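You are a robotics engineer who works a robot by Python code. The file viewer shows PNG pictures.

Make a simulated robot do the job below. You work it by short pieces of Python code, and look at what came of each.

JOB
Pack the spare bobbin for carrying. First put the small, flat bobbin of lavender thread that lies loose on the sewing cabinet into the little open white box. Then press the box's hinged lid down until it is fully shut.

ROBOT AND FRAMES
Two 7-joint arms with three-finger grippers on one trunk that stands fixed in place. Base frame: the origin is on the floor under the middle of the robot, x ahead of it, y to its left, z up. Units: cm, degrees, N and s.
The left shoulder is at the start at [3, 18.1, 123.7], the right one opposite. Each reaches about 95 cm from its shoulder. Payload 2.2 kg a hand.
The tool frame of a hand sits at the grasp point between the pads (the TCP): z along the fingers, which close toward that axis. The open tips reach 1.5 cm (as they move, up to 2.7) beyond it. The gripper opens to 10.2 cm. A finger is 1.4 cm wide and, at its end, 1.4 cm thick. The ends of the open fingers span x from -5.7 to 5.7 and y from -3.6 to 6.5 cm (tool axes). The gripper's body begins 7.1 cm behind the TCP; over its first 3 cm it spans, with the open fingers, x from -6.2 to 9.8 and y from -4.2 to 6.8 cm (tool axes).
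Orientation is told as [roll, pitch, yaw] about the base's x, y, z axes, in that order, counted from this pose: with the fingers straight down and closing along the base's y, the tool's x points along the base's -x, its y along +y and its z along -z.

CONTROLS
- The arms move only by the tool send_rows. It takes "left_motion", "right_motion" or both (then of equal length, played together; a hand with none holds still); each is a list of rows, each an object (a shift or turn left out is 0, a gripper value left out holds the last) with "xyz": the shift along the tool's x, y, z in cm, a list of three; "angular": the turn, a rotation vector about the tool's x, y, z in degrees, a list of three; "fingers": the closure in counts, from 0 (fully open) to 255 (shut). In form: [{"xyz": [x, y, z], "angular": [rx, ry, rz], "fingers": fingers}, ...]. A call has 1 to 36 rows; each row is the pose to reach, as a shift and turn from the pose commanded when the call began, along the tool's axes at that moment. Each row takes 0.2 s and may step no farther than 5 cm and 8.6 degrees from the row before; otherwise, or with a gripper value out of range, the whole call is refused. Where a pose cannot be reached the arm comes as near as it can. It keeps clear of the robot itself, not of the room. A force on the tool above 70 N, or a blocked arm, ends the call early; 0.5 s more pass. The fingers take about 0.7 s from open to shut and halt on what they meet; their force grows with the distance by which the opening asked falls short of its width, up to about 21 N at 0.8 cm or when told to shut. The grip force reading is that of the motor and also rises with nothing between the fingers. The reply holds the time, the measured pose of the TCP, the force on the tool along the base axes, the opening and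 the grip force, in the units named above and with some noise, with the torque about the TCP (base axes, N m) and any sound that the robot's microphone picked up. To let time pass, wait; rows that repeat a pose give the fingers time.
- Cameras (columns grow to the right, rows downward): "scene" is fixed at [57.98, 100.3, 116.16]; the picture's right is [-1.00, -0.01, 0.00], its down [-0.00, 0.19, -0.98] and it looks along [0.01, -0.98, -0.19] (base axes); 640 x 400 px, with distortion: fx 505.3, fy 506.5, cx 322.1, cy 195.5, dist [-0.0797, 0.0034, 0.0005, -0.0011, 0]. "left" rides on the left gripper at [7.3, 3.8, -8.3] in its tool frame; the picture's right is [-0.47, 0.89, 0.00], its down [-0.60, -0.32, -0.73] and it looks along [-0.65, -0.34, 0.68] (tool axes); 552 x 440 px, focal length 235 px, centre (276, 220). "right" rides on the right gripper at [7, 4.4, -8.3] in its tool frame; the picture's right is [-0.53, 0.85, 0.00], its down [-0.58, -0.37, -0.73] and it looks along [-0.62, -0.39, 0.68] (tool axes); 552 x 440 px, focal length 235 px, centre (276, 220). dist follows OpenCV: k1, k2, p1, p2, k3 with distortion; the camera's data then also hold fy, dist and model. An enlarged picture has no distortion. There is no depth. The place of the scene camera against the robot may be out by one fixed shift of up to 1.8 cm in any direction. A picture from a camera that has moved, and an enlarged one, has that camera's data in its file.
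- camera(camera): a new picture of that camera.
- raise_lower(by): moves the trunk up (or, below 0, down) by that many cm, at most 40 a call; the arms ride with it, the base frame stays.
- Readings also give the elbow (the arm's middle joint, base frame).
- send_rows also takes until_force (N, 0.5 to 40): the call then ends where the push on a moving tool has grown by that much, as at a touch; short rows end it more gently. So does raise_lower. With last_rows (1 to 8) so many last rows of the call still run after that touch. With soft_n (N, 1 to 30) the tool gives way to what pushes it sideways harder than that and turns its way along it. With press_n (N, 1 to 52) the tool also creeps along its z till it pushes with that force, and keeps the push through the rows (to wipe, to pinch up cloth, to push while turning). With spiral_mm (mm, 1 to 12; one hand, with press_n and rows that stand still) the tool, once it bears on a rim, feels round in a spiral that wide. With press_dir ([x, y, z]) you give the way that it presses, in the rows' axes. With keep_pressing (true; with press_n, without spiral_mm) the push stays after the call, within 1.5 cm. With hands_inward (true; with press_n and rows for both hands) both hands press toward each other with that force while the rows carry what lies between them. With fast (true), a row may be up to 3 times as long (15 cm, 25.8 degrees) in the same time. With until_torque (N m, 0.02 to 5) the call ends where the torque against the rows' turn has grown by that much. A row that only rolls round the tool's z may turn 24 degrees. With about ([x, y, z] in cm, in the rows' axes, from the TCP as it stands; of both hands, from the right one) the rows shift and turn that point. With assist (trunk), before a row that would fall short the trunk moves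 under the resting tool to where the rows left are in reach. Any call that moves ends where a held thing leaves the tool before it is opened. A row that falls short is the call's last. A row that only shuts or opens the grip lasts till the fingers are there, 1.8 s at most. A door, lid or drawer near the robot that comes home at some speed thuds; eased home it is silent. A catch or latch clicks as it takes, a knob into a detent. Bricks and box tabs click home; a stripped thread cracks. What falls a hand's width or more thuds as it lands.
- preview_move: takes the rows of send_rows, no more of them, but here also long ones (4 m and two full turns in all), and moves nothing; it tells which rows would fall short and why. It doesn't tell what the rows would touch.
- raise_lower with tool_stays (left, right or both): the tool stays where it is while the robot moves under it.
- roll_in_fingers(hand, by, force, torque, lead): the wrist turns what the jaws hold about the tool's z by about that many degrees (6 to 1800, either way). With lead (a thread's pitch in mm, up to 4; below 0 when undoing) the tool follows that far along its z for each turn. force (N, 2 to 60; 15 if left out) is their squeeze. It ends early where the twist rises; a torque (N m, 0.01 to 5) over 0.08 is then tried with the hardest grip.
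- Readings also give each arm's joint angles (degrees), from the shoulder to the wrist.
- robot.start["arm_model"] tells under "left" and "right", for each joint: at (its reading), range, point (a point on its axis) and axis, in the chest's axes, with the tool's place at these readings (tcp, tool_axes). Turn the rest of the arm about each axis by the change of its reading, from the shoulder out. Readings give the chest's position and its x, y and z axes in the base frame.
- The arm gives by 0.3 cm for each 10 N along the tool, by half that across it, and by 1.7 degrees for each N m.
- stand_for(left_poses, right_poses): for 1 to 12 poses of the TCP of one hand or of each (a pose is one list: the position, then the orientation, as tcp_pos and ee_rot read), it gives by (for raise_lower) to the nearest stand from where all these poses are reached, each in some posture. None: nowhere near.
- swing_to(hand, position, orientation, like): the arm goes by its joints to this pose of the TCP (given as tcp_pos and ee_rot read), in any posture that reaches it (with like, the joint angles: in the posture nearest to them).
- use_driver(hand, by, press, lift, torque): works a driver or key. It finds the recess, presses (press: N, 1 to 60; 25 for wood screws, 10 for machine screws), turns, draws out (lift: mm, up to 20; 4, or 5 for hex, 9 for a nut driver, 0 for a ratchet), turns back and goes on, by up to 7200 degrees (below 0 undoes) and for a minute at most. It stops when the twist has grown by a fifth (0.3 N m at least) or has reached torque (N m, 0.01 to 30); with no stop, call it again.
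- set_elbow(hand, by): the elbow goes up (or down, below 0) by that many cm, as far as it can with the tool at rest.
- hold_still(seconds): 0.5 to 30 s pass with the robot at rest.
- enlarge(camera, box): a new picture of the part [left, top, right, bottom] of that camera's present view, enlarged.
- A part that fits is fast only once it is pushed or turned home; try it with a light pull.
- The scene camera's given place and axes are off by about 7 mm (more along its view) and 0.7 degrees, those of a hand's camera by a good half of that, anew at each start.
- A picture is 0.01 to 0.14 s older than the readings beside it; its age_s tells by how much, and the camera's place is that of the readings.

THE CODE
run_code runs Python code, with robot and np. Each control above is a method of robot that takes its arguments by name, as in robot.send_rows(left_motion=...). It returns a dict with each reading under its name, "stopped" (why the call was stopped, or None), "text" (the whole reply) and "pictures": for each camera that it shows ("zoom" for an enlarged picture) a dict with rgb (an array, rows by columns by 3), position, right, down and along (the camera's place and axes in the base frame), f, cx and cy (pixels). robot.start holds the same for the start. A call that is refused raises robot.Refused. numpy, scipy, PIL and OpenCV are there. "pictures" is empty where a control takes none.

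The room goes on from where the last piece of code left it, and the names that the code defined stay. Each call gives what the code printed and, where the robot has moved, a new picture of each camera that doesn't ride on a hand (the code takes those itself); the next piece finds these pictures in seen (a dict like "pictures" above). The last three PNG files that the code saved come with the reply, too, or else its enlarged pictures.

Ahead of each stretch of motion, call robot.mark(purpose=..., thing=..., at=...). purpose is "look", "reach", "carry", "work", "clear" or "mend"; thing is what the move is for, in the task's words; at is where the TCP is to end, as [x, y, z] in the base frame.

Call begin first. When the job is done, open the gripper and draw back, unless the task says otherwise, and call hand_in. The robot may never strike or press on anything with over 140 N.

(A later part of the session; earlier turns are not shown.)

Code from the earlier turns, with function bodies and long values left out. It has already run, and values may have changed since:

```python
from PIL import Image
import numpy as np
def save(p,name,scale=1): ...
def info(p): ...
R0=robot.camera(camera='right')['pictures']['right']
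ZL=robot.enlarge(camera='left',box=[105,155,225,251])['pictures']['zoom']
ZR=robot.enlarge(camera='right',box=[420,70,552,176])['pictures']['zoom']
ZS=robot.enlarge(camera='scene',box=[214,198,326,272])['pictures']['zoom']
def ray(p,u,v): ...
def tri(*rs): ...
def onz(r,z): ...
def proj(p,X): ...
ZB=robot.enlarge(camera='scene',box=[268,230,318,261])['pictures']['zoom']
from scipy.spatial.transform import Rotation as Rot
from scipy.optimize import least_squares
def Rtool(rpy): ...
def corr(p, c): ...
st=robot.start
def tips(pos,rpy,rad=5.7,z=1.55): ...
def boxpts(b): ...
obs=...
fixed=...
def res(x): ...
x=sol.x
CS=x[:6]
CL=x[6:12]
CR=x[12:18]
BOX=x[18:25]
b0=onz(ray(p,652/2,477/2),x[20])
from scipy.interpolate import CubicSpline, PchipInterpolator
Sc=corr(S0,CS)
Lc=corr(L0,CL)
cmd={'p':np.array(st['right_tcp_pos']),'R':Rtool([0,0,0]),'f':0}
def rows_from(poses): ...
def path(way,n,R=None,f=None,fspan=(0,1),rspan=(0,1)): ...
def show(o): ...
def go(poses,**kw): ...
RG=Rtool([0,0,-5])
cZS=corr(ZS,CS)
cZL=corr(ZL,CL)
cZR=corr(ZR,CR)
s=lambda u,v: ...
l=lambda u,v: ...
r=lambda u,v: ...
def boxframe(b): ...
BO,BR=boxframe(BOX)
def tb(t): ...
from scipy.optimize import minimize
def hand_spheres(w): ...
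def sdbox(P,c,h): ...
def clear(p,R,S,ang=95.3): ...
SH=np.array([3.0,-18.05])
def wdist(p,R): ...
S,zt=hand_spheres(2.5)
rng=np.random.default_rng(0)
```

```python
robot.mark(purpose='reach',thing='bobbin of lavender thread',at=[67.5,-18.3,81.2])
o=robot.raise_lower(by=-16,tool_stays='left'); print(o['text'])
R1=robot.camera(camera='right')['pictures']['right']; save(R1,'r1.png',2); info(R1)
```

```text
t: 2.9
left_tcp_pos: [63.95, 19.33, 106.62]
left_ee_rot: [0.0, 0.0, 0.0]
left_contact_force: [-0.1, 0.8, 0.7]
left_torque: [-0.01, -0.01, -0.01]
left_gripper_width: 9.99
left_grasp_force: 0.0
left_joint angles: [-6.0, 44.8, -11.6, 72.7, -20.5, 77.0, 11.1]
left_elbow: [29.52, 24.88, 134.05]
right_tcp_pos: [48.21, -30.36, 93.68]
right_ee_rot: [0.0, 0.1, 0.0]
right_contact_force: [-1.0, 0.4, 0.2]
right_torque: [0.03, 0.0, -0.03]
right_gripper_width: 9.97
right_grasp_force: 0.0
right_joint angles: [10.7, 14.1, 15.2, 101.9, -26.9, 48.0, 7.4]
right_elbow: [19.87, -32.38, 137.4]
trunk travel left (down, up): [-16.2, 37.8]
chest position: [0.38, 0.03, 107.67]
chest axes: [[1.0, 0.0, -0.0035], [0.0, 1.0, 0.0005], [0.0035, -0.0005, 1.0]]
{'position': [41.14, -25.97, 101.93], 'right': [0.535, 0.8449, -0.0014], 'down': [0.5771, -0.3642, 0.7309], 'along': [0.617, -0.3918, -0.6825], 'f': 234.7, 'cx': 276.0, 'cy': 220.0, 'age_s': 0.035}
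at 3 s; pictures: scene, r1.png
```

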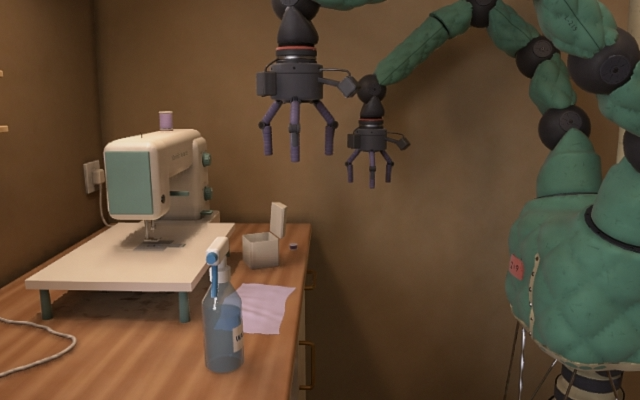

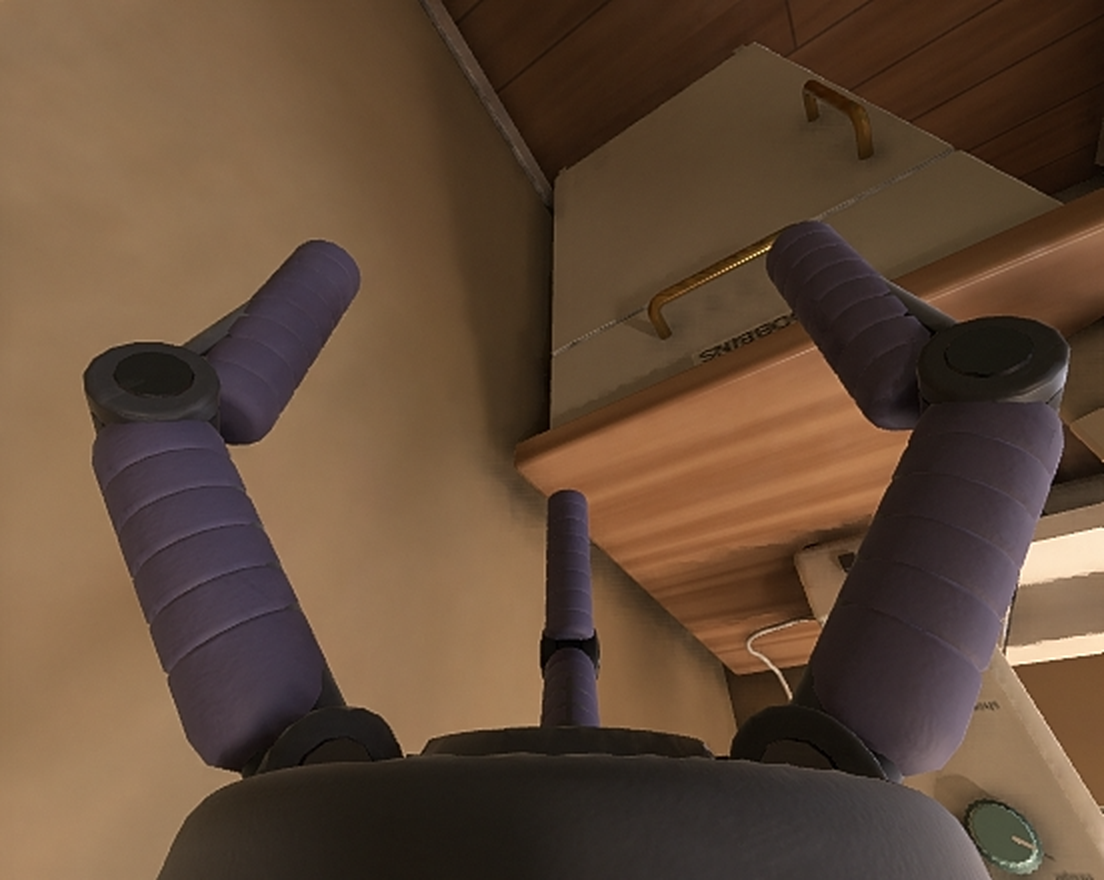

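```python
cmd['p']=np.array([48.15,-30.38,93.63])
P1=path([[62,-21.8,91],[67.3,-18.6,86.0]],13,R=RG,f=150,fspan=(0,0.55))
print([round(min(clear(p,R,hand_spheres(10 if i<8 else 6)[0])),1) for i,(p,R,f) in enumerate(P1)])
robot.mark(purpose='reach',thing='bobbin of lavender thread',at=[67.5,-18.3,81.2])
o2=go(P1)
R2=robot.camera(camera='right')['pictures']['right']; save(R2,'r2.png',2); info(R2)
ZS2=robot.enlarge(camera='scene',box=[224,185,344,270])['pictures']['zoom']; save(ZS2,'zs2.png',2)
print(proj(corr(R2,CR),b0+[0,0,1.1])*2)
```

```text
[np.float64(23.9), np.float64(22.6), np.float64(20.7), np.float64(18.3), np.float64(15.7), np.float64(13.0), np.float64(10.3), np.float64(7.9), np.float64(6.1), np.float64(4.2), np.float64(3.0), np.float64(2.2), np.float64(1.9)]
{'t': 6.5, 'stopped': None, 'right_tcp_pos': [67.07, -18.56, 86.25], 'right_ee_rot': [0.1, -0.2, -5.0], 'right_contact_force': [0.1, 0.4, 0.3], 'right_torque': [-0.02, 0.04, -0.01], 'right_gripper_width': 3.95, 'right_grasp_force': 0.0, 'right_joint angles': [0.0, 51.2, 9.3, 63.0, -23.7, 58.4, 17.8]}
{"right joints allow a turn about the tool's z of": [150.0, -190.0]}
{'position': [60.54, -13.62, 94.41], 'right': [0.604, 0.797, 0.003], 'down': [0.541, -0.4128, 0.7327], 'along': [0.5852, -0.4409, -0.6806], 'f': 234.7, 'cx': 276.0, 'cy': 220.0, 'age_s': 0.04}
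[568.39 281.98]
at 7 s; pictures: scene, r2.png, zs2.png
```

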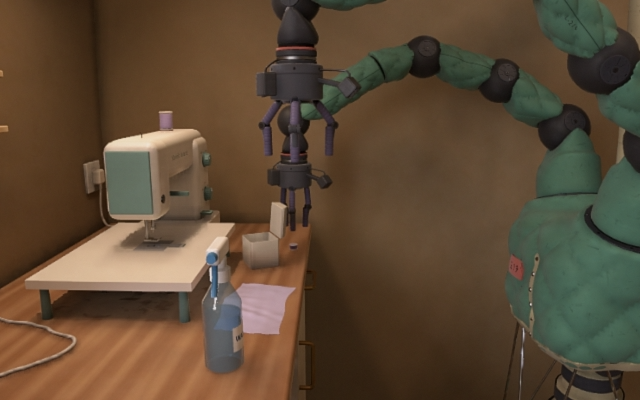

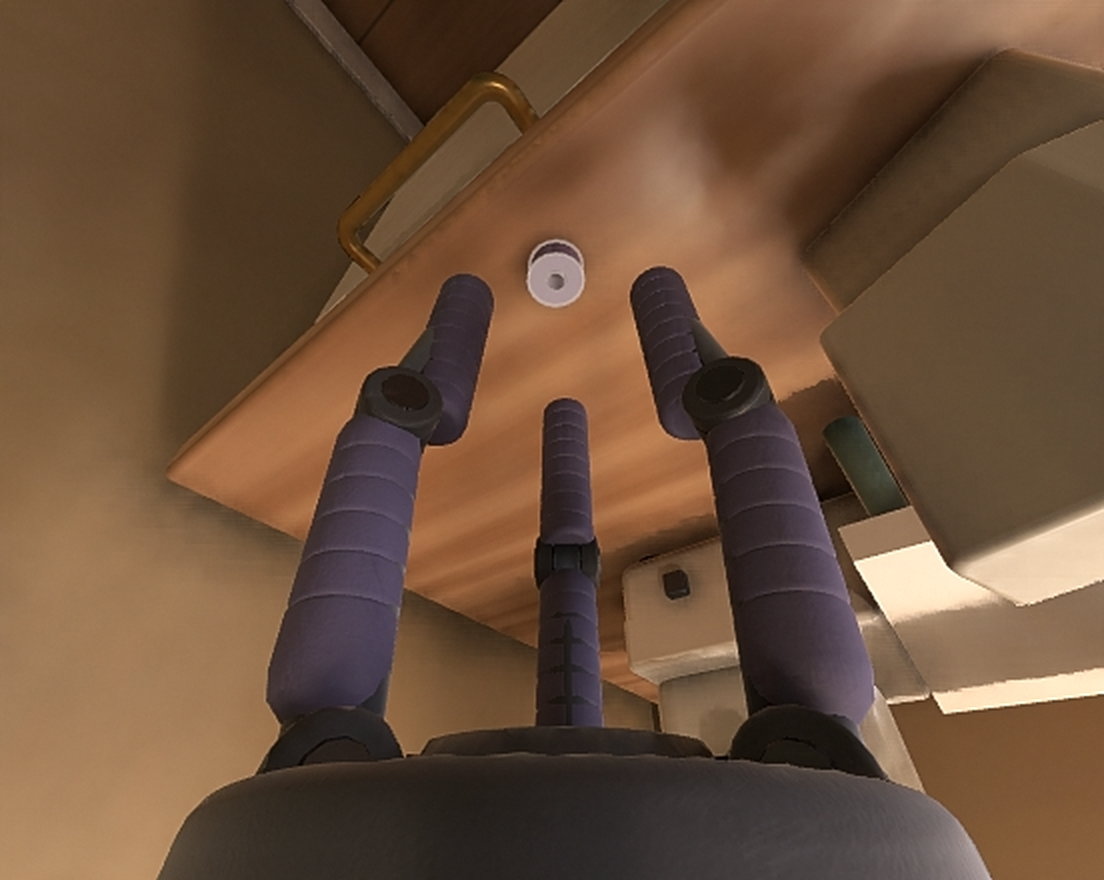

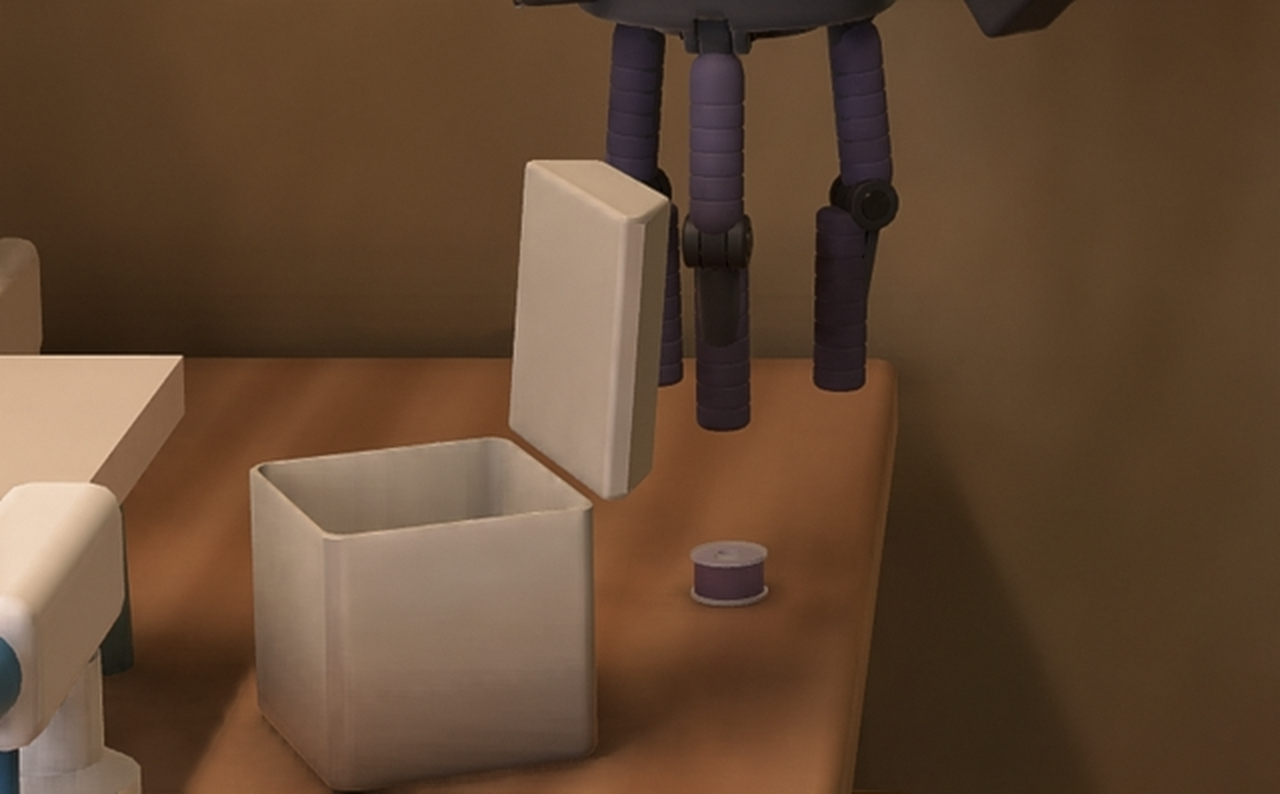

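```python
from PIL import ImageDraw
ZR2=robot.enlarge(camera='right',box=[190,100,370,244])['pictures']['zoom']; info(ZR2)
pos2=np.array([67.1,-18.58,86.2])
T2=tips(pos2,o2['right_ee_rot'],rad=3.95/2+0.7,z=2.68)
obs2=obs+[('r',R2,'bob',556,280),('s',ZB,'bob',651,368),('r',R2,'B0',1005,42),('r',R2,'C0',798,257),('r',R2,'T',164,476),('r',R1,'T',513,463),('r',R2,'P',855,560),
 ('s',ZS,'L1',662,45),('l',ZL,'L1',180,795),('r',R2,'L1',1022,607),('s',ZS,'L2',745,44),('r',ZR,'L2',510,755),('r',R2,'L2',948,568),('s',ZS,'L3',805,400),('r',ZR,'L3',595,340),('r',R2,'L3',1017,157)]
fixed2=fixed+[('s',ZS2,T2[0],723,425),('s',ZS2,T2[2],839,385)]
def res2(x):
    C=dict(s=x[0:6],l=x[6:12],r=x[12:18]); P=boxpts(x[18:25]); P['T']=np.array([x[25],x[26],x[20]]); P['P']=x[27:30]; P['bob']=np.array([x[30],x[31],x[20]+1.1])
    P['L1']=x[32:35];P['L2']=x[35:38];P['L3']=x[38:41]
    out=[]
    for c,p,n,u,v in obs2: out+=list((proj(corr(p,C[c]),P[n])-[u/2,v/2])/p['f']/((0.001 if c=='s' else (0.005 if p is R2 else 0.002))*(2 if n=='T' else 1)))
    for c,p,X,u,v in fixed2: out+=list((proj(corr(p,C[c]),X)-[u/2,v/2])/p['f']/0.001)
    out+=list(C['s'][:3]/0.5)+list(C['s'][3:]/1.2)
    for c in 'lr': out+=list(C[c][:3]/0.35)+list(C[c][3:]/0.3)
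    return np.array(out)
sol2=least_squares(res2,np.r_[x,67.5,-18.3,72,-12,91,70,-12.6,91,68.5,-8,84.4]); x2=sol2.x
print(x2[:6],x2[6:12],x2[12:18],x2[18:25],x2[25:]); print(sol2.fun)
def draw_fingers(p,pos,R,w,zt,name,extra=()):
    im=Image.fromarray(p['rgb']).resize((p['rgb'].shape[1]*2,p['rgb'].shape[0]*2),Image.LANCZOS); d=ImageDraw.Draw(im)
    for a in np.radians([90,210,330]):
        for z in (zt,zt-4.7):
            pts=[tuple(proj(p,pos+R@np.array([(w/2+.7)*np.cos(a)+.7*np.cos(b),(w/2+.7)*np.sin(a)+.7*np.sin(b),z]))*2) for b in np.linspace(0,2*np.pi,30)]
            d.line(pts,fill=(0,255,0))
    for ln in extra: d.line([tuple(proj(p,q)*2) for q in ln],fill=(255,0,0))
    im.save(name)
circ=lambda c,r:[np.array(c)+[r*np.cos(b),r*np.sin(b),0] for b in np.linspace(0,2*np.pi,30)]
ex=[circ([x2[30],x2[31],x2[20]+h],1.02) for h in (0,1.1)]
draw_fingers(corr(ZR2,x2[12:18]),pos2,Rtool(o2['right_ee_rot']),3.95,2.68,'a.png',ex)
draw_fingers(corr(ZS2,x2[:6]),pos2,Rtool(o2['right_ee_rot']),3.95,2.68,'b.png',ex)
```

```text
{'position': [60.54, -13.62, 94.41], 'right': [0.604, 0.797, 0.003], 'down': [0.541, -0.4128, 0.7327], 'along': [0.5852, -0.4409, -0.6806], 'f': 717.1, 'cx': 263.8, 'cy': 366.7, 'age_s': 0.04}
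[ 0.    0.15 -0.   -1.62  1.74  1.19] [ 0.27 -0.06  0.28  0.14 -0.11  0.25] [-0.18 -0.57 -0.71  0.05  0.34  0.12] [73.94 -7.24 78.14 25.07  6.44  6.84  6.15] [ 63.97 -44.21  80.75 -14.48  85.65  67.45 -18.83  71.82 -12.13  91.14
  70.14 -12.91  90.91  68.54  -8.48  84.28]
[-0.39 -0.35  0.44 -0.25  0.09  0.03 -0.14 -0.07  0.2   0.14  0.2   0.66
 -0.19  0.94 -0.6  -0.12 -0.22  0.81  0.47 -0.5  -0.21 -1.03  0.36  0.99
  0.34  0.11  0.04 -0.59 -0.07 -0.06 -0.34 -0.23 -0.96  0.5  -0.91 -0.15
  0.11 -0.51  0.43 -0.64  0.14  0.13  0.27 -0.14  0.03 -0.19 -0.26  0.91
 -0.46 -0.7   1.59  0.66 -0.23  0.37 -0.14 -0.79  0.03  0.18 -0.01 -0.34
 -0.13  0.   -0.57 -0.29  0.31  0.14  0.43  0.32  0.    0.26  0.07  0.02
  0.02 -0.11  0.27  0.01 -0.92  0.49  0.24  0.21  0.61  0.01 -0.65  0.16
  0.47 -0.69 -0.55  0.02  0.01  0.31 -0.01 -1.35  1.45  0.99  0.76 -0.18
  0.81  0.47 -0.36  0.84 -0.52 -1.64 -2.03  0.18  1.13  0.41]
at 7 s; pictures: a.png, b.png
```

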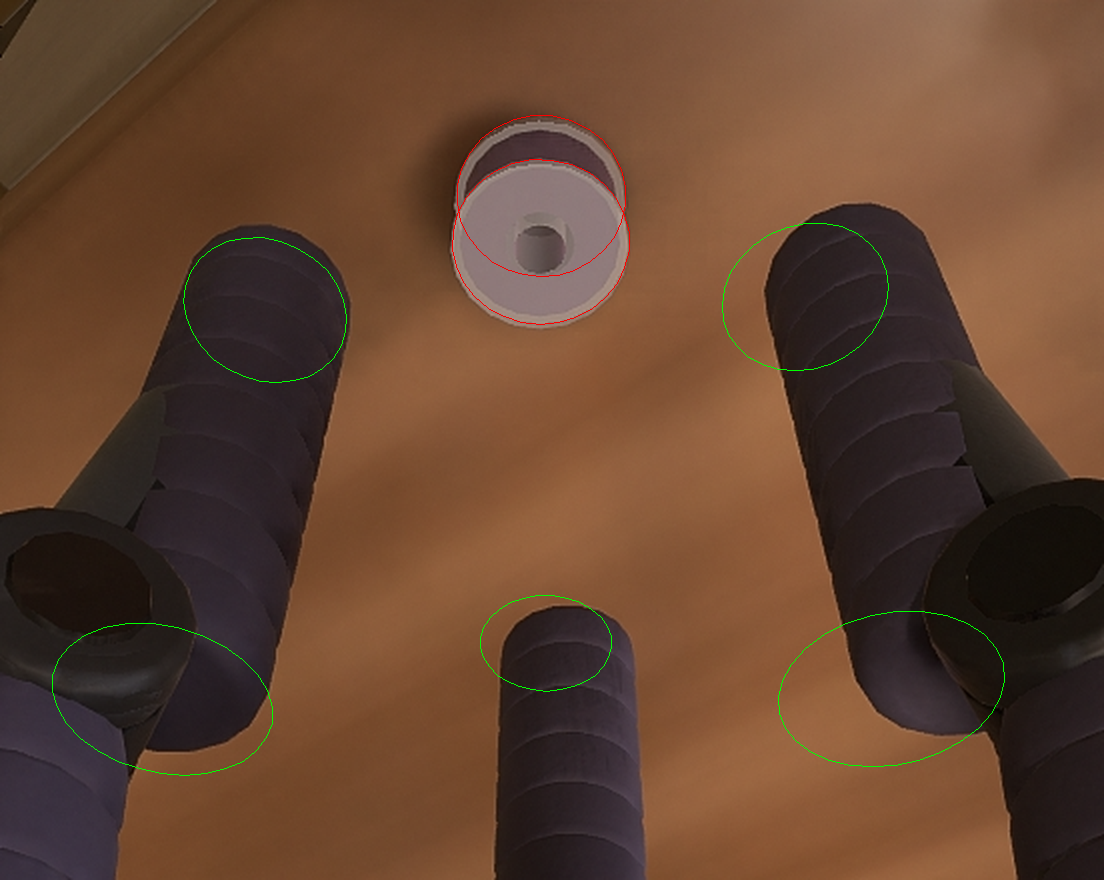

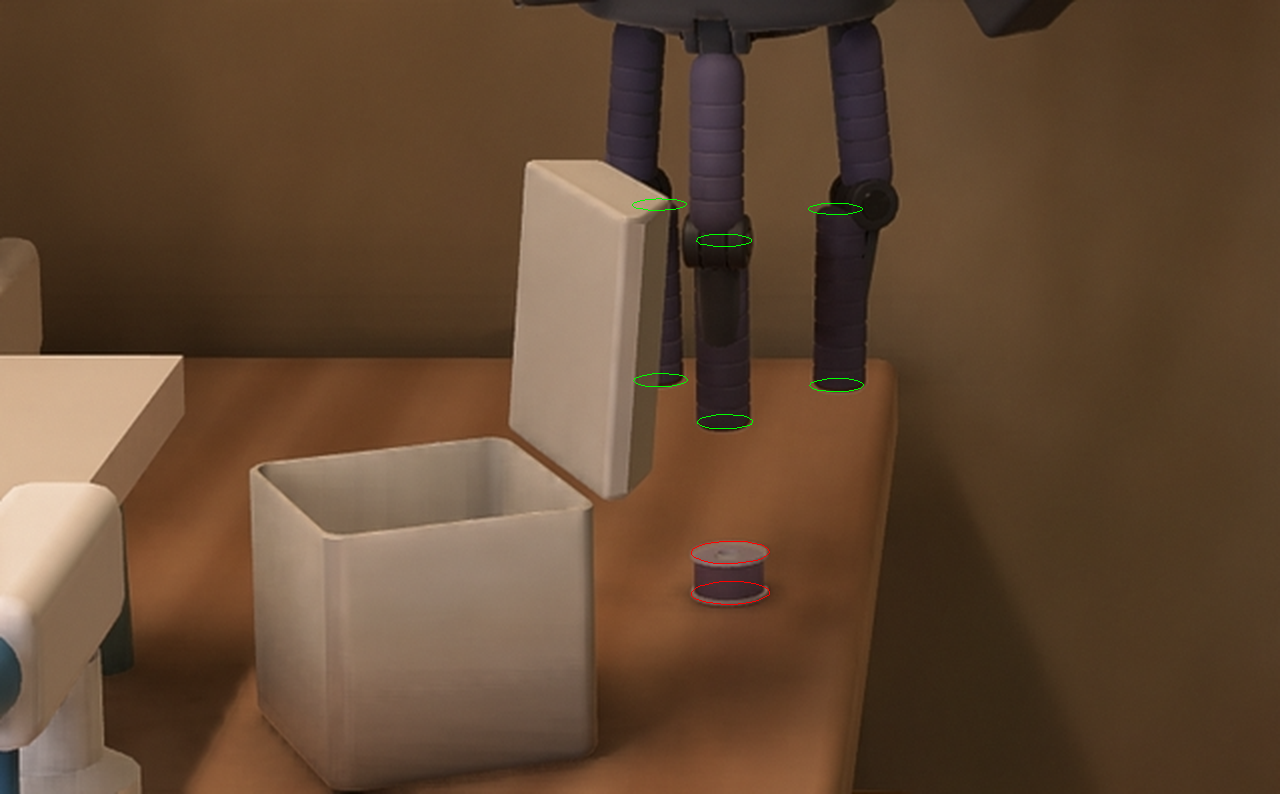

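```python
MOUNT=np.array([6.99,4.40,-8.26])
def camM(p):
    M=np.array([p['right'],p['down'],p['along']]).T; U,_,Vt=np.linalg.svd(M); return U@Vt
MT=Rot.from_matrix([Rtool(e).T@camM(p) for e,p in ((st['right_ee_rot'],R0),([0,0.1,0],R1),(o2['right_ee_rot'],R2))]).mean().as_matrix()
def toolpose(p):
    R=camM(p)@MT.T; return np.array(p['position'])-R@MOUNT,R
print(toolpose(R0)[0],toolpose(R2)[0])
sil=[(ZR2,0,330,[(183,290),(150,375)],[(345,335),(300,545),(275,660)]),(ZR2,0,90,[(772,320),(810,490),(850,660)],[(935,265),(970,350)]),(ZR2,0,210,[(501,660),(495,870)],[(635,660),(645,870)]),
(R0,1,330,[(290,255),(250,305)],[(350,300),(280,415)]),(R0,1,90,[(775,285),(850,395)],[(845,243),(885,287)]),(R0,1,210,[(548,505),(547,620)],[(587,505),(592,620)])]
tipo=[(ZR2,0,330,265,225),(ZR2,0,90,860,203),(ZR2,0,210,568,605)]
def silres(c,rad,fr):
    out=[]
    for p,k,a,le,ri in sil:
        pos,R=toolpose(p); q=corr(p,c); a=np.radians(a); ctr=rad[k]*np.array([np.cos(a),np.sin(a)])
        for sg,pts in ((1,le),(-1,ri)):
            for u,v in pts:
                o,d=ray(q,u/2,v/2); o=(R.T@(o-pos))[:2]; d=(R.T@d)[:2]; d/=np.linalg.norm(d); e=ctr-o
                out.append((e[0]*d[1]-e[1]*d[0])-sg*fr)
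    return np.array(out)
print(silres(np.zeros(6),[2.8,5.75],0.7))
def res3(x): return np.r_[res2(x[:41]),silres(x[12:18],x[41:43],x[43])/0.04,(x[41]-2.78)/0.08,(x[42]-5.78)/0.08]
sol3=least_squares(res3,np.r_[x2,2.8,5.75,0.7]); x3=sol3.x
print(x3[:6],x3[6:12],x3[12:18],x3[18:25],x3[25:]); print(sol3.fun)
ex=[circ([x3[30],x3[31],x3[20]+h],1.02) for h in (0,1.1)]
draw_fingers(corr(ZR2,x3[12:18]),*toolpose(R2),2*(x3[41]-.7),2.68,'a.png',ex)
draw_fingers(corr(ZS2,x3[:6]),*toolpose(R2),2*(x3[41]-.7),2.68,'b.png',ex)
```

```text
[ 48.13 -30.34 109.57] [ 67.15 -18.6   86.17]
[-0.03  0.01 -0.12 -0.03  0.01 -0.5  -0.51 -0.52 -0.53 -0.55 -0.3  -0.27
 -0.37 -0.32  0.35  0.34  0.28  0.37 -0.71 -0.76 -0.7  -0.68 -0.33 -0.32
 -0.33 -0.27]
[ 0.02  0.13  0.07 -1.6   1.77  1.1 ] [ 0.22 -0.1   0.36  0.01 -0.01  0.33] [ 0.03 -0.67 -0.54 -0.13  0.49  0.38] [74.04 -7.55 78.04 24.97  6.46  6.85  6.17] [ 63.94 -44.47  80.87 -14.85  85.55  67.51 -19.13  71.91 -12.48  91.06
  70.22 -13.26  90.84  68.64  -8.8   84.21   2.83   5.84   0.67]
[-0.56 -0.36  0.22 -0.28  0.02  0.05 -0.15 -0.01  0.1   0.04  0.05  0.54
 -0.14  0.91 -0.65 -0.09 -0.15  0.95  0.58 -0.5  -0.22 -1.12  0.23  1.05
  0.31  0.26 -0.05 -0.82 -0.07  0.07 -0.06 -0.14 -0.97  0.7  -0.8  -0.44
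  0.11 -0.29  0.37 -0.78  0.14  0.14  0.29 -0.12 -0.14 -0.6  -0.24  0.87
 -0.6  -0.54  1.66  0.77 -0.19  0.63 -0.24 -0.69 -0.05  0.19  0.   -0.34
 -0.19  0.02 -0.55 -0.36  0.29  0.17  0.13  0.11 -0.03  0.32  0.02 -0.16
  0.11 -0.1   0.43  0.13 -0.89  0.46  0.22  0.17  0.63  0.04 -0.68  0.09
  0.84 -0.69 -0.21  0.01  0.03  0.26  0.14 -1.33  1.48  0.92  0.63 -0.29
  1.03  0.05 -0.05  1.09  0.09 -1.92 -1.55 -0.43  1.64  1.26 -0.2   0.45
 -0.64  0.35  0.83  0.91 -0.03 -1.05  0.63 -0.17  0.92  0.44 -0.8  -0.54
  0.47 -0.3  -0.05  0.85  1.04 -1.15  0.27  0.46  0.07 -1.22 -0.46 -0.38
  0.61  0.78]
at 7 s; pictures: a.png, b.png
```

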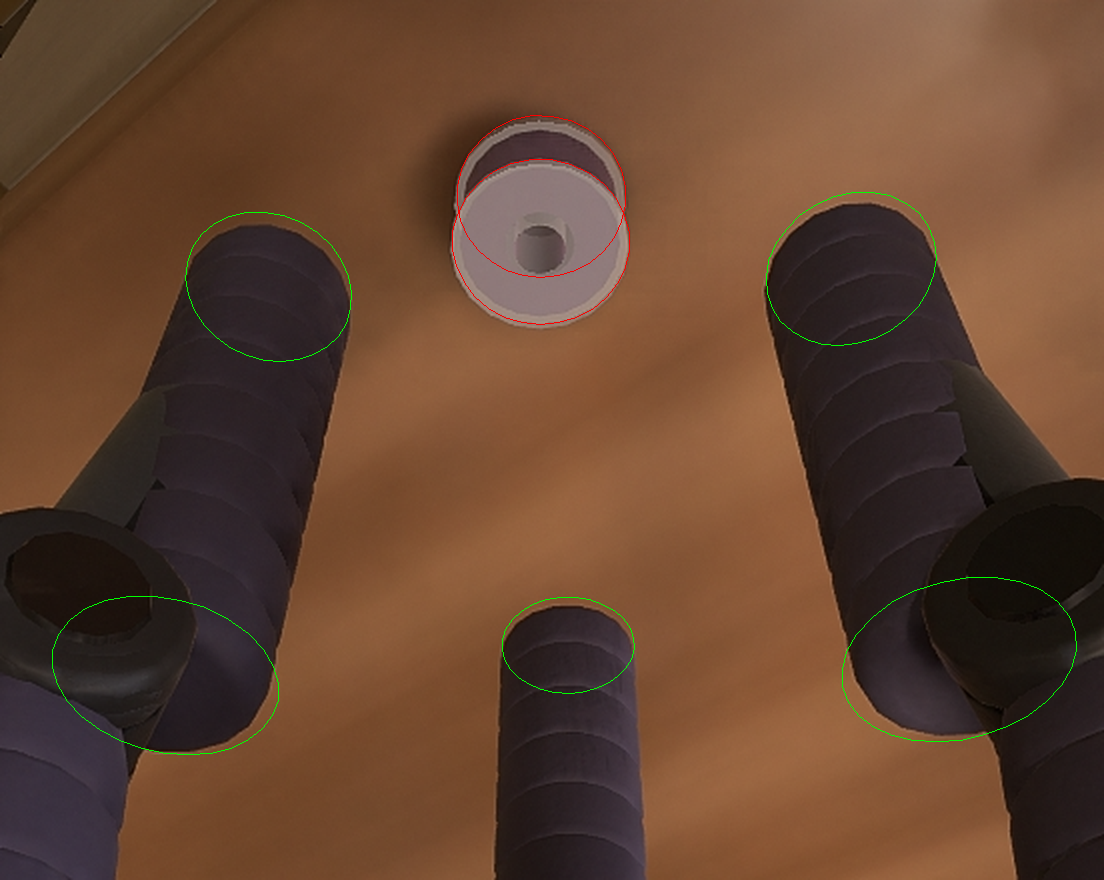

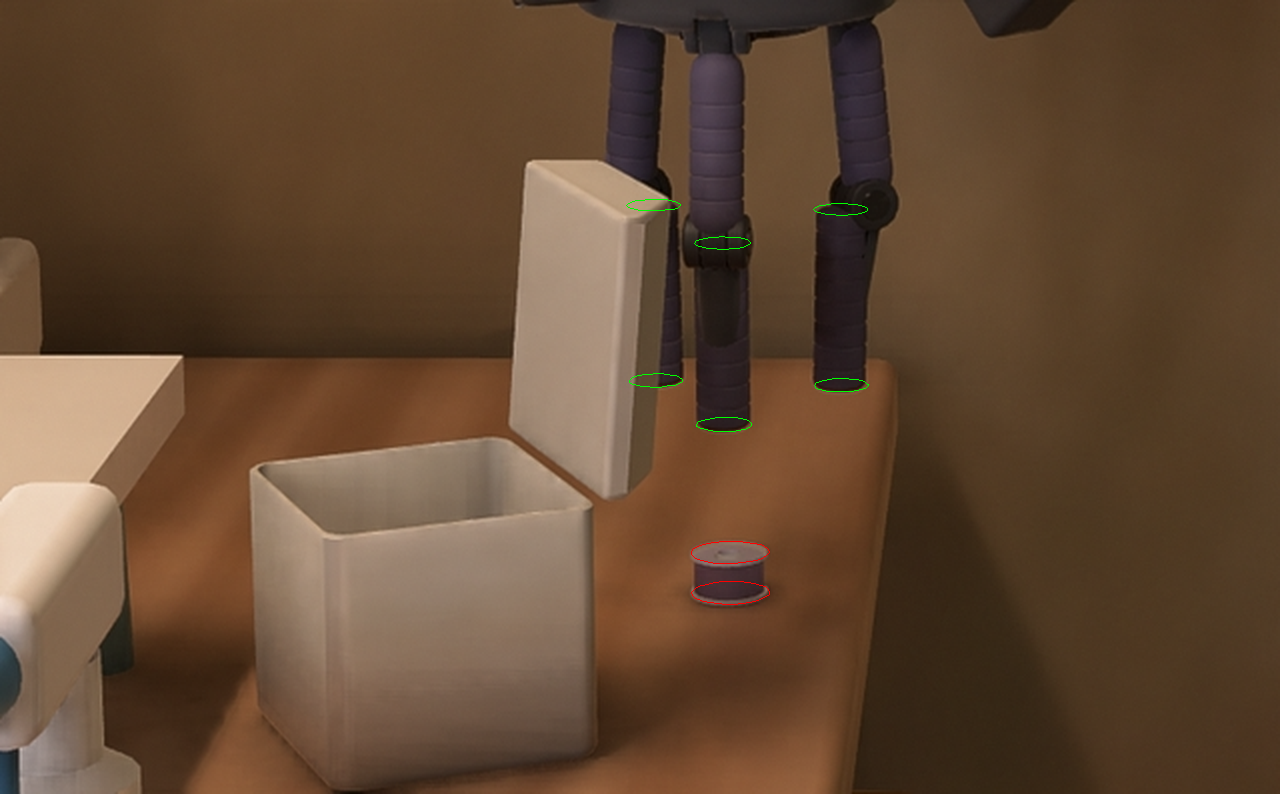

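```python
CS=x3[:6]; CL=x3[6:12]; CR=x3[12:18]; BOX=x3[18:25]; BO,BR=boxframe(BOX)
cmd['p']=np.array([67.15,-18.6,86.17])
P2=path([[67.45,-19.05,84],[67.5,-19.1,81.0]],8)
print([round(float(min(clear(p,R,hand_spheres(4.3)[0]))),1) for p,R,f in P2])
robot.mark(purpose='reach',thing='bobbin of lavender thread',at=[67.5,-19.1,81.0])
o3=go(P2,until_force=5)
ZR3=robot.enlarge(camera='right',box=[190,100,370,244])['pictures']['zoom']
ZS3=robot.enlarge(camera='scene',box=[258,220,328,264])['pictures']['zoom']
print(toolpose(ZR3)[0])
draw_fingers(corr(ZR3,CR),*toolpose(ZR3),4.26,2.68,'a.png',ex)
draw_fingers(corr(ZS3,CS),*toolpose(ZR3),4.26,2.68,'b.png',ex)
```

```text
[2.3, 2.4, 2.4, 2.2, 2.1, 2.2, 2.2, 2.2]
{'t': 9.3, 'stopped': None, 'right_tcp_pos': [67.46, -19.07, 80.89], 'right_ee_rot': [0.1, -0.1, -4.9], 'right_contact_force': [0.5, -0.1, 0.6], 'right_torque': [-0.01, -0.01, 0.01], 'right_gripper_width': 3.95, 'right_grasp_force': 0.1, 'right_joint angles': [2.0, 55.6, 10.5, 60.8, -24.8, 54.7, 17.7]}
{"right joints allow a turn about the tool's z of": [150.0, -190.0]}
[ 67.5  -19.05  80.96]
at 9 s; pictures: scene, a.png, b.png
```

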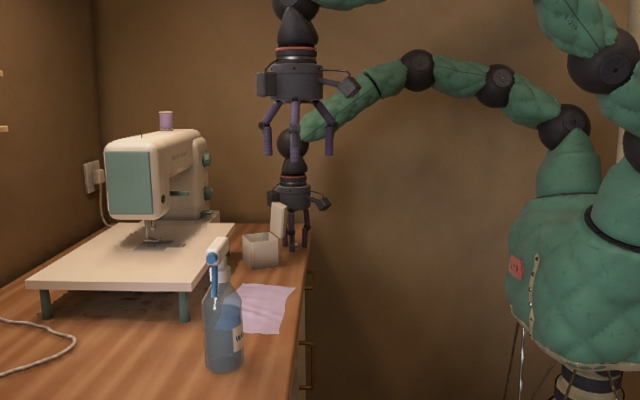

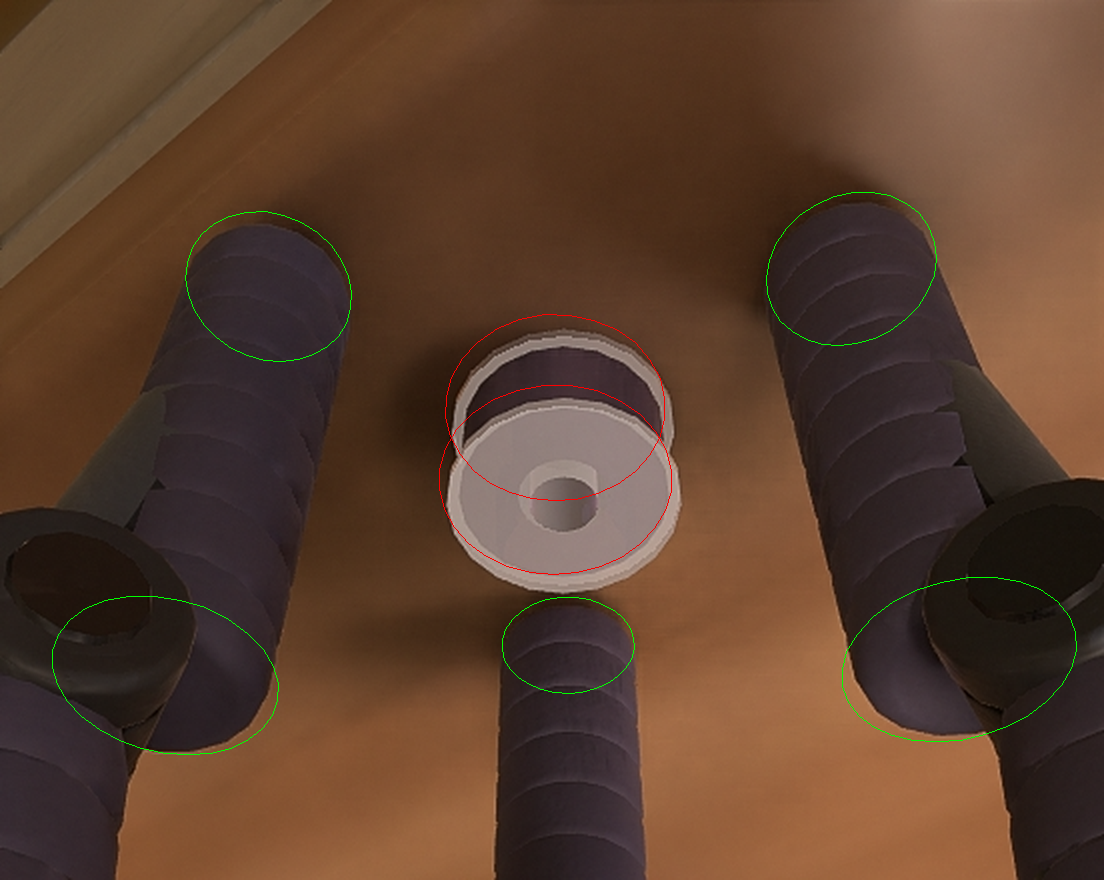

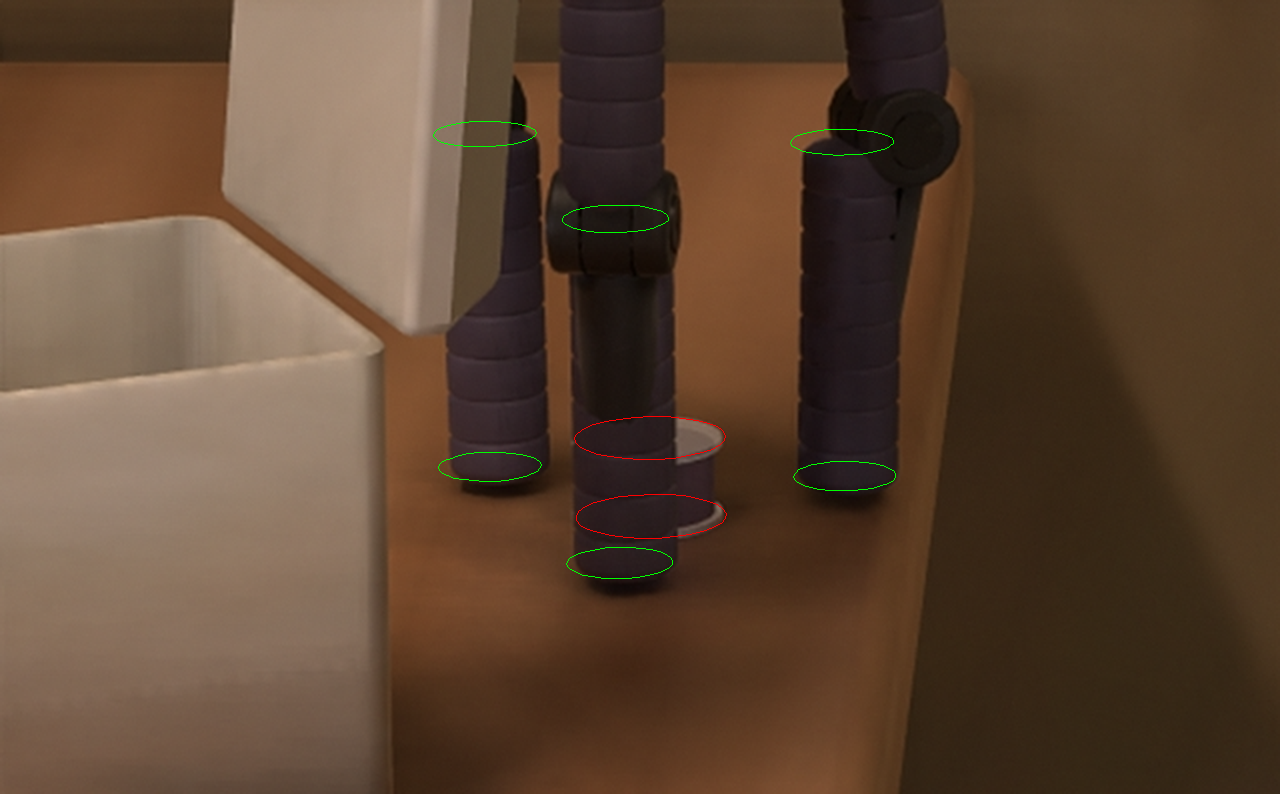

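```python
o4=go([(cmd['p'],cmd['R'],185),(cmd['p'],cmd['R'],218)])
ZR4=robot.enlarge(camera='right',box=[190,100,370,244])['pictures']['zoom']; save(ZR4,'a.png',2)
ZS4=robot.enlarge(camera='scene',box=[234,180,354,270])['pictures']['zoom']
R4=robot.camera(camera='right')['pictures']['right']
def draw_model(p,name,hand=None,ang=95.3):
    im=Image.fromarray(p['rgb']).resize((p['rgb'].shape[1]*2,p['rgb'].shape[0]*2),Image.LANCZOS); d=ImageDraw.Draw(im)
    P=boxpts(BOX)
    for seq in (['A','B','C','D','A'],['A0','B0','C0','D0','A0'],['A','A0'],['B','B0'],['C','C0'],['D','D0']):
        d.line([tuple(proj(p,P[k])*2) for k in seq],fill=(255,0,0))
    t=np.radians(ang)
    def lp(u,e,v): return BO+BR@np.array([-3.4+u*np.cos(t)-v*np.sin(t),e,BOX[6]+0.1+u*np.sin(t)+v*np.cos(t)])
    prof=[(-3.5,0),(3.45,0),(3.45,0.5),(1.15,1.92),(-3.5,1.92),(-3.5,0)]
    for u in (0.1,6.6): d.line([tuple(proj(p,lp(u,e,v))*2) for e,v in prof],fill=(0,200,255))
    for e,v in prof: d.line([tuple(proj(p,lp(u,e,v))*2) for u in (0.1,6.6)],fill=(0,200,255))
    if hand is not None:
        pos,R,S=hand
        for sx in S:
            W=pos+R@sx[:3]; c=proj(p,W)*2; rr=2*p['f']*sx[3]/((W-p['position'])@p['along'])
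            d.ellipse([c[0]-rr,c[1]-rr,c[0]+rr,c[1]+rr],outline=(0,255,0))
    im.save(name)
S=hand_spheres(2.05)[0]
draw_model(corr(ZS4,CS),'b.png',(*toolpose(ZR4),np.r_[S[S[:,3]>0.3],S[(S[:,3]==0.27)&(S[:,2]==-7.5)]]))
draw_model(corr(R4,CR),'c.png')
```

```text
{'t': 10.4, 'stopped': None, 'right_tcp_pos': [67.49, -19.08, 80.94], 'right_ee_rot': [0.0, 0.1, -4.9], 'right_contact_force': [-0.3, -0.2, 0.1], 'right_torque': [-0.01, -0.01, 0.0], 'right_gripper_width': 1.73, 'right_grasp_force': 10.8, 'right_joint angles': [2.0, 55.8, 10.4, 60.6, -24.7, 55.0, 17.6]}
{'left_mean force': [0.12, -0.02, 0.3], 'right_mean force': [-0.04, -0.11, 0.13], "right joints allow a turn about the tool's z of": [150.0, -190.0]}
at 10 s; pictures: scene, a.png, b.png, c.png
```

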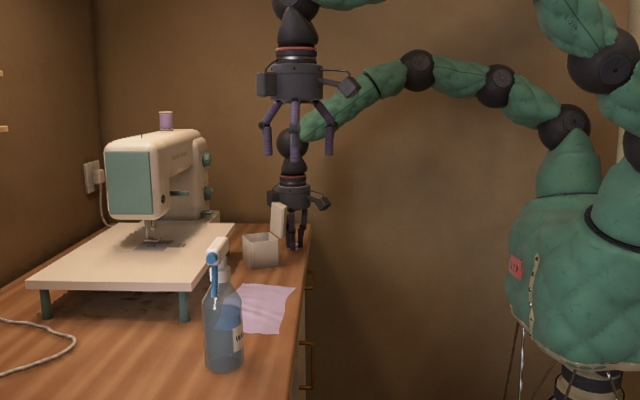

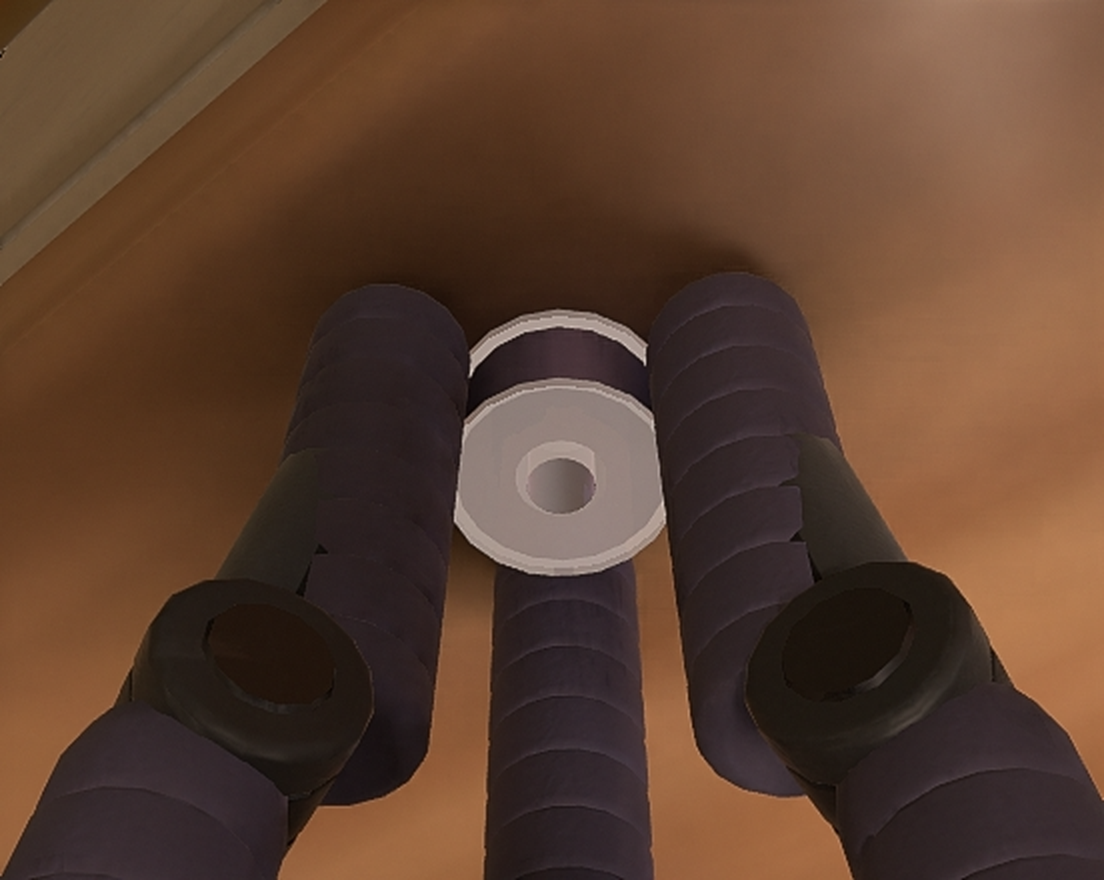

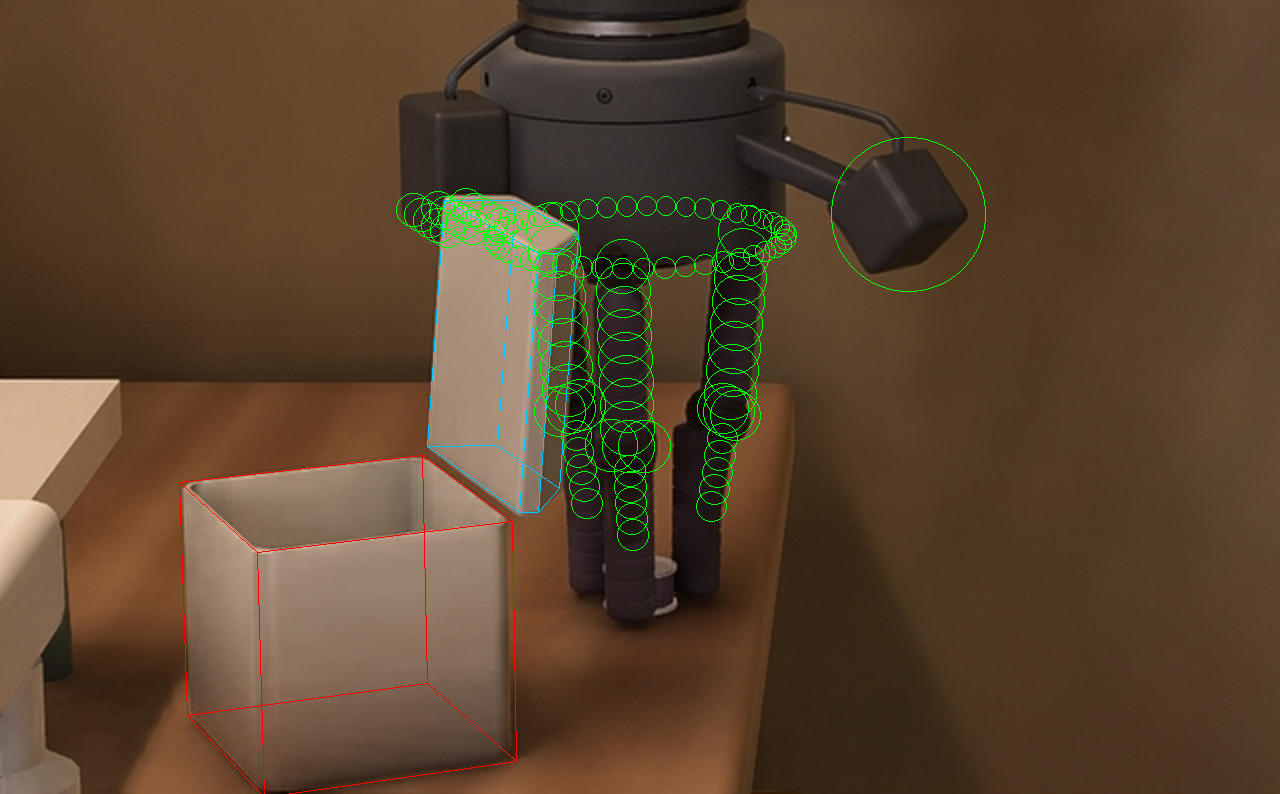

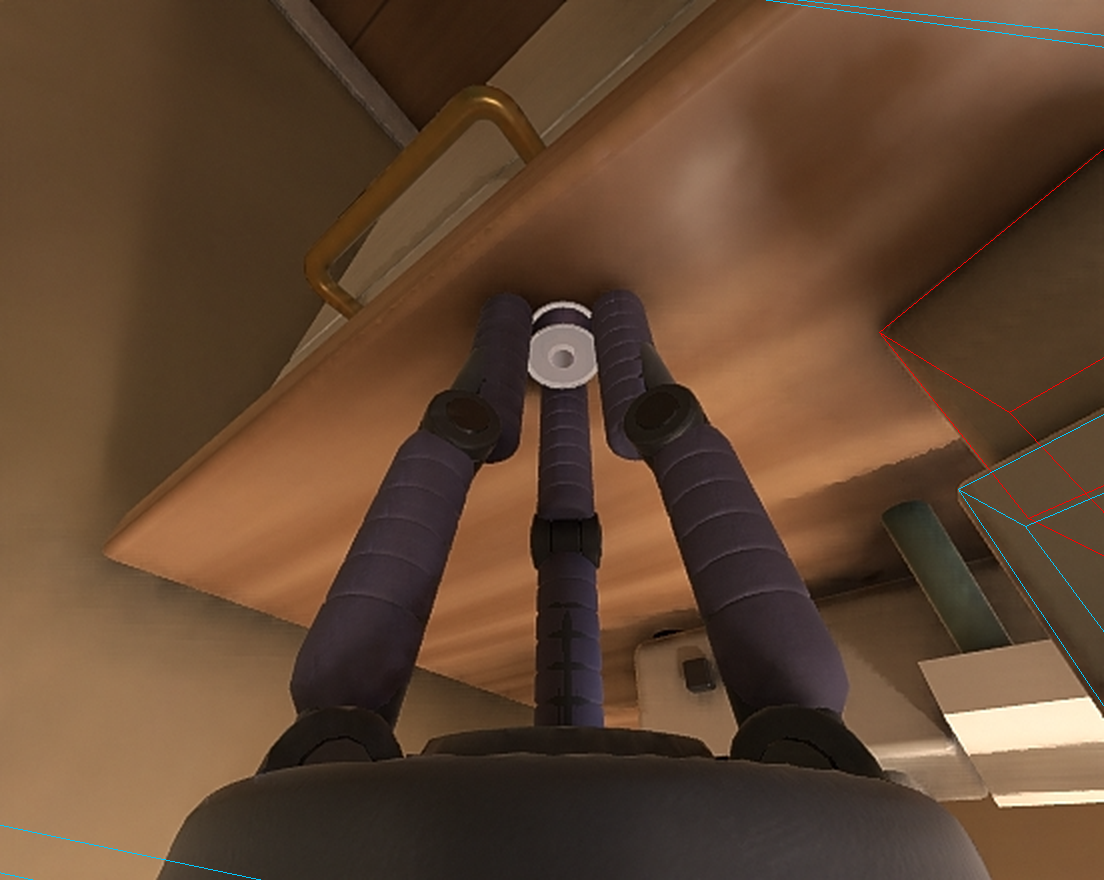

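```python
SH3=np.array([2.95,-18.05,107.8])
def wdist(p,R): return np.linalg.norm(p-22.85*R[:,2]-SH3)
S,zt=hand_spheres(2.45); Sh=hand_spheres(2.05)[0]
sols={}
for tipz,SS in ((80.6,S),(81.0,S),(81.5,S),(83,Sh),(85.2,Sh)):
    def mk(v):
        R=Rot.from_rotvec(np.radians([v[2],v[3],0])).as_matrix()@Rtool([0,0,-5]); return np.array([v[0],v[1],tipz])-zt*R[:,2],R
    def cost(v):
        p,R=mk(v); return -min(clear(p,R,SS))+2*max(0,wdist(p,R)-71.7)+0.0005*(v[2]**2+v[3]**2)
    best=None
    for k in range(4):
        v0=np.array([74.7,-7.4,-4,-3])+rng.normal(size=4)*[.2,.2,2,1]
        o=minimize(cost,v0,method='Nelder-Mead',options=dict(maxfev=600,initial_simplex=v0+np.r_[np.zeros((1,4)),np.diag([.4,.4,-3,-2])]))
        if best is None or o.fun<best.fun: best=o
    p,R=mk(best.x); sols[tipz]=(p,R); print(tipz,best.x,p,np.array(clear(p,R,SS)),round(wdist(p,R),2))
```

```text
80.6 [74.94 -7.25 -4.11 -3.23] [74.79 -7.06 83.28] [0.45 0.45 2.91] 71.7
81.0 [74.96 -7.54 -7.66 -3.8 ] [74.78 -7.18 83.66] [0.56 0.56 2.98] 71.7
81.5 [74.8  -7.48 -6.35 -3.2 ] [74.65 -7.18 84.17] [0.67 0.67 3.18] 71.7
83 [74.55 -7.46 -7.75 -2.89] [74.41 -7.1  85.66] [0.99 0.99 4.13] 71.7
85.2 [74.69 -6.75  0.96 -2.1 ] [74.6  -6.8  87.89] [1.3  1.3  3.98] 71.7
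at 10 s; pictures: none, as the robot has not moved
```

```python
def RV(rx,ry,yaw=-5): return Rot.from_rotvec(np.radians([rx,ry,0])).as_matrix()@Rtool([0,0,yaw])
def path6(W,n,f=None,kind='cubic'):
    W=np.array(W,float); sN=np.r_[0,np.cumsum(np.linalg.norm(np.diff(W[:,:3],axis=0),axis=1))]; sN/=sN[-1]
    sp=CubicSpline(sN,W,bc_type='natural') if kind=='cubic' else PchipInterpolator(sN,W); out=[]
    for i in range(1,n+1):
        t=i/n; v=sp(t*t*(3-2*t)); R=RV(*v[3:]); out.append((v[:3]-2.69*R[:,2],R,f))
    return out
W=[[67.5,-19.1,78.31,0,0],[67.6,-19.2,82,0,-0.5],[69.5,-18.6,88.5,-1,-3],[72.6,-14.6,91.8,-3,-6],[74.5,-9.3,90.5,-4.5,-6],[74.8,-7.2,85.4,-5,-4.2]]
P3=path6(W,20)
for p,R,f in P3: print(p,np.array(clear(p,R,Sh)),round(wdist(p,R),2))
pf=(np.array([74.95,-7.45,81.0])-2.69*RV(-6.5,-3.6)[:,2],RV(-6.5,-3.6),None); print(clear(pf[0],pf[1],S),wdist(*pf[:2]))
print(robot.preview_move(right_motion=rows_from(P3+[pf]))['text'])
```

```text
[ 67.5 -19.1  81.2] [5.79 2.19 8.5 ] 64.66
[ 67.49 -19.12  81.77] [5.8  2.18 8.79] 64.6
[ 67.49 -19.14  82.68] [5.87 2.21 9.3 ] 64.52
[ 67.52 -19.18  83.89] [ 6.12  2.32 10.05] 64.45
[ 67.64 -19.22  85.35] [ 6.64  3.02 11.02] 64.45
[ 67.92 -19.25  87.03] [ 6.55  3.13 11.91] 64.57
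[ 68.39 -19.15  88.82] [ 6.55  2.86 11.62] 64.86
[ 69.07 -18.78  90.6 ] [ 6.74  2.97 11.09] 65.31
[ 69.98 -17.96  92.22] [ 6.97  2.28 10.46] 65.94
[ 71.03 -16.66  93.52] [7.21 1.42 9.77] 66.7
[ 72.07 -14.95  94.35] [7.47 0.82 9.12] 67.57
[ 72.97 -12.98  94.6 ] [7.6  1.1  8.59] 68.47
[ 73.66 -11.03  94.27] [7.24 0.55 7.91] 69.33
[74.13 -9.44 93.47] [6.45 0.99 6.99] 70.02
[74.39 -8.39 92.31] [5.4  1.54 5.95] 70.49
[74.52 -7.76 91.03] [4.23 1.78 5.01] 70.79
[74.57 -7.39 89.84] [3.04 1.45 4.35] 70.99
[74.59 -7.15 88.9 ] [2.11 1.33 4.02] 71.13
[74.6  -7.01 88.29] [1.54 1.31 3.91] 71.22
[74.6  -6.97 88.07] [1.35 1.31 3.9 ] 71.25
(np.float64(0.5302352157383933), np.float64(0.5344467076377796), np.float64(2.973240369594687)) 71.69562657040058
every row is in reach
at 10 s; pictures: scene
```

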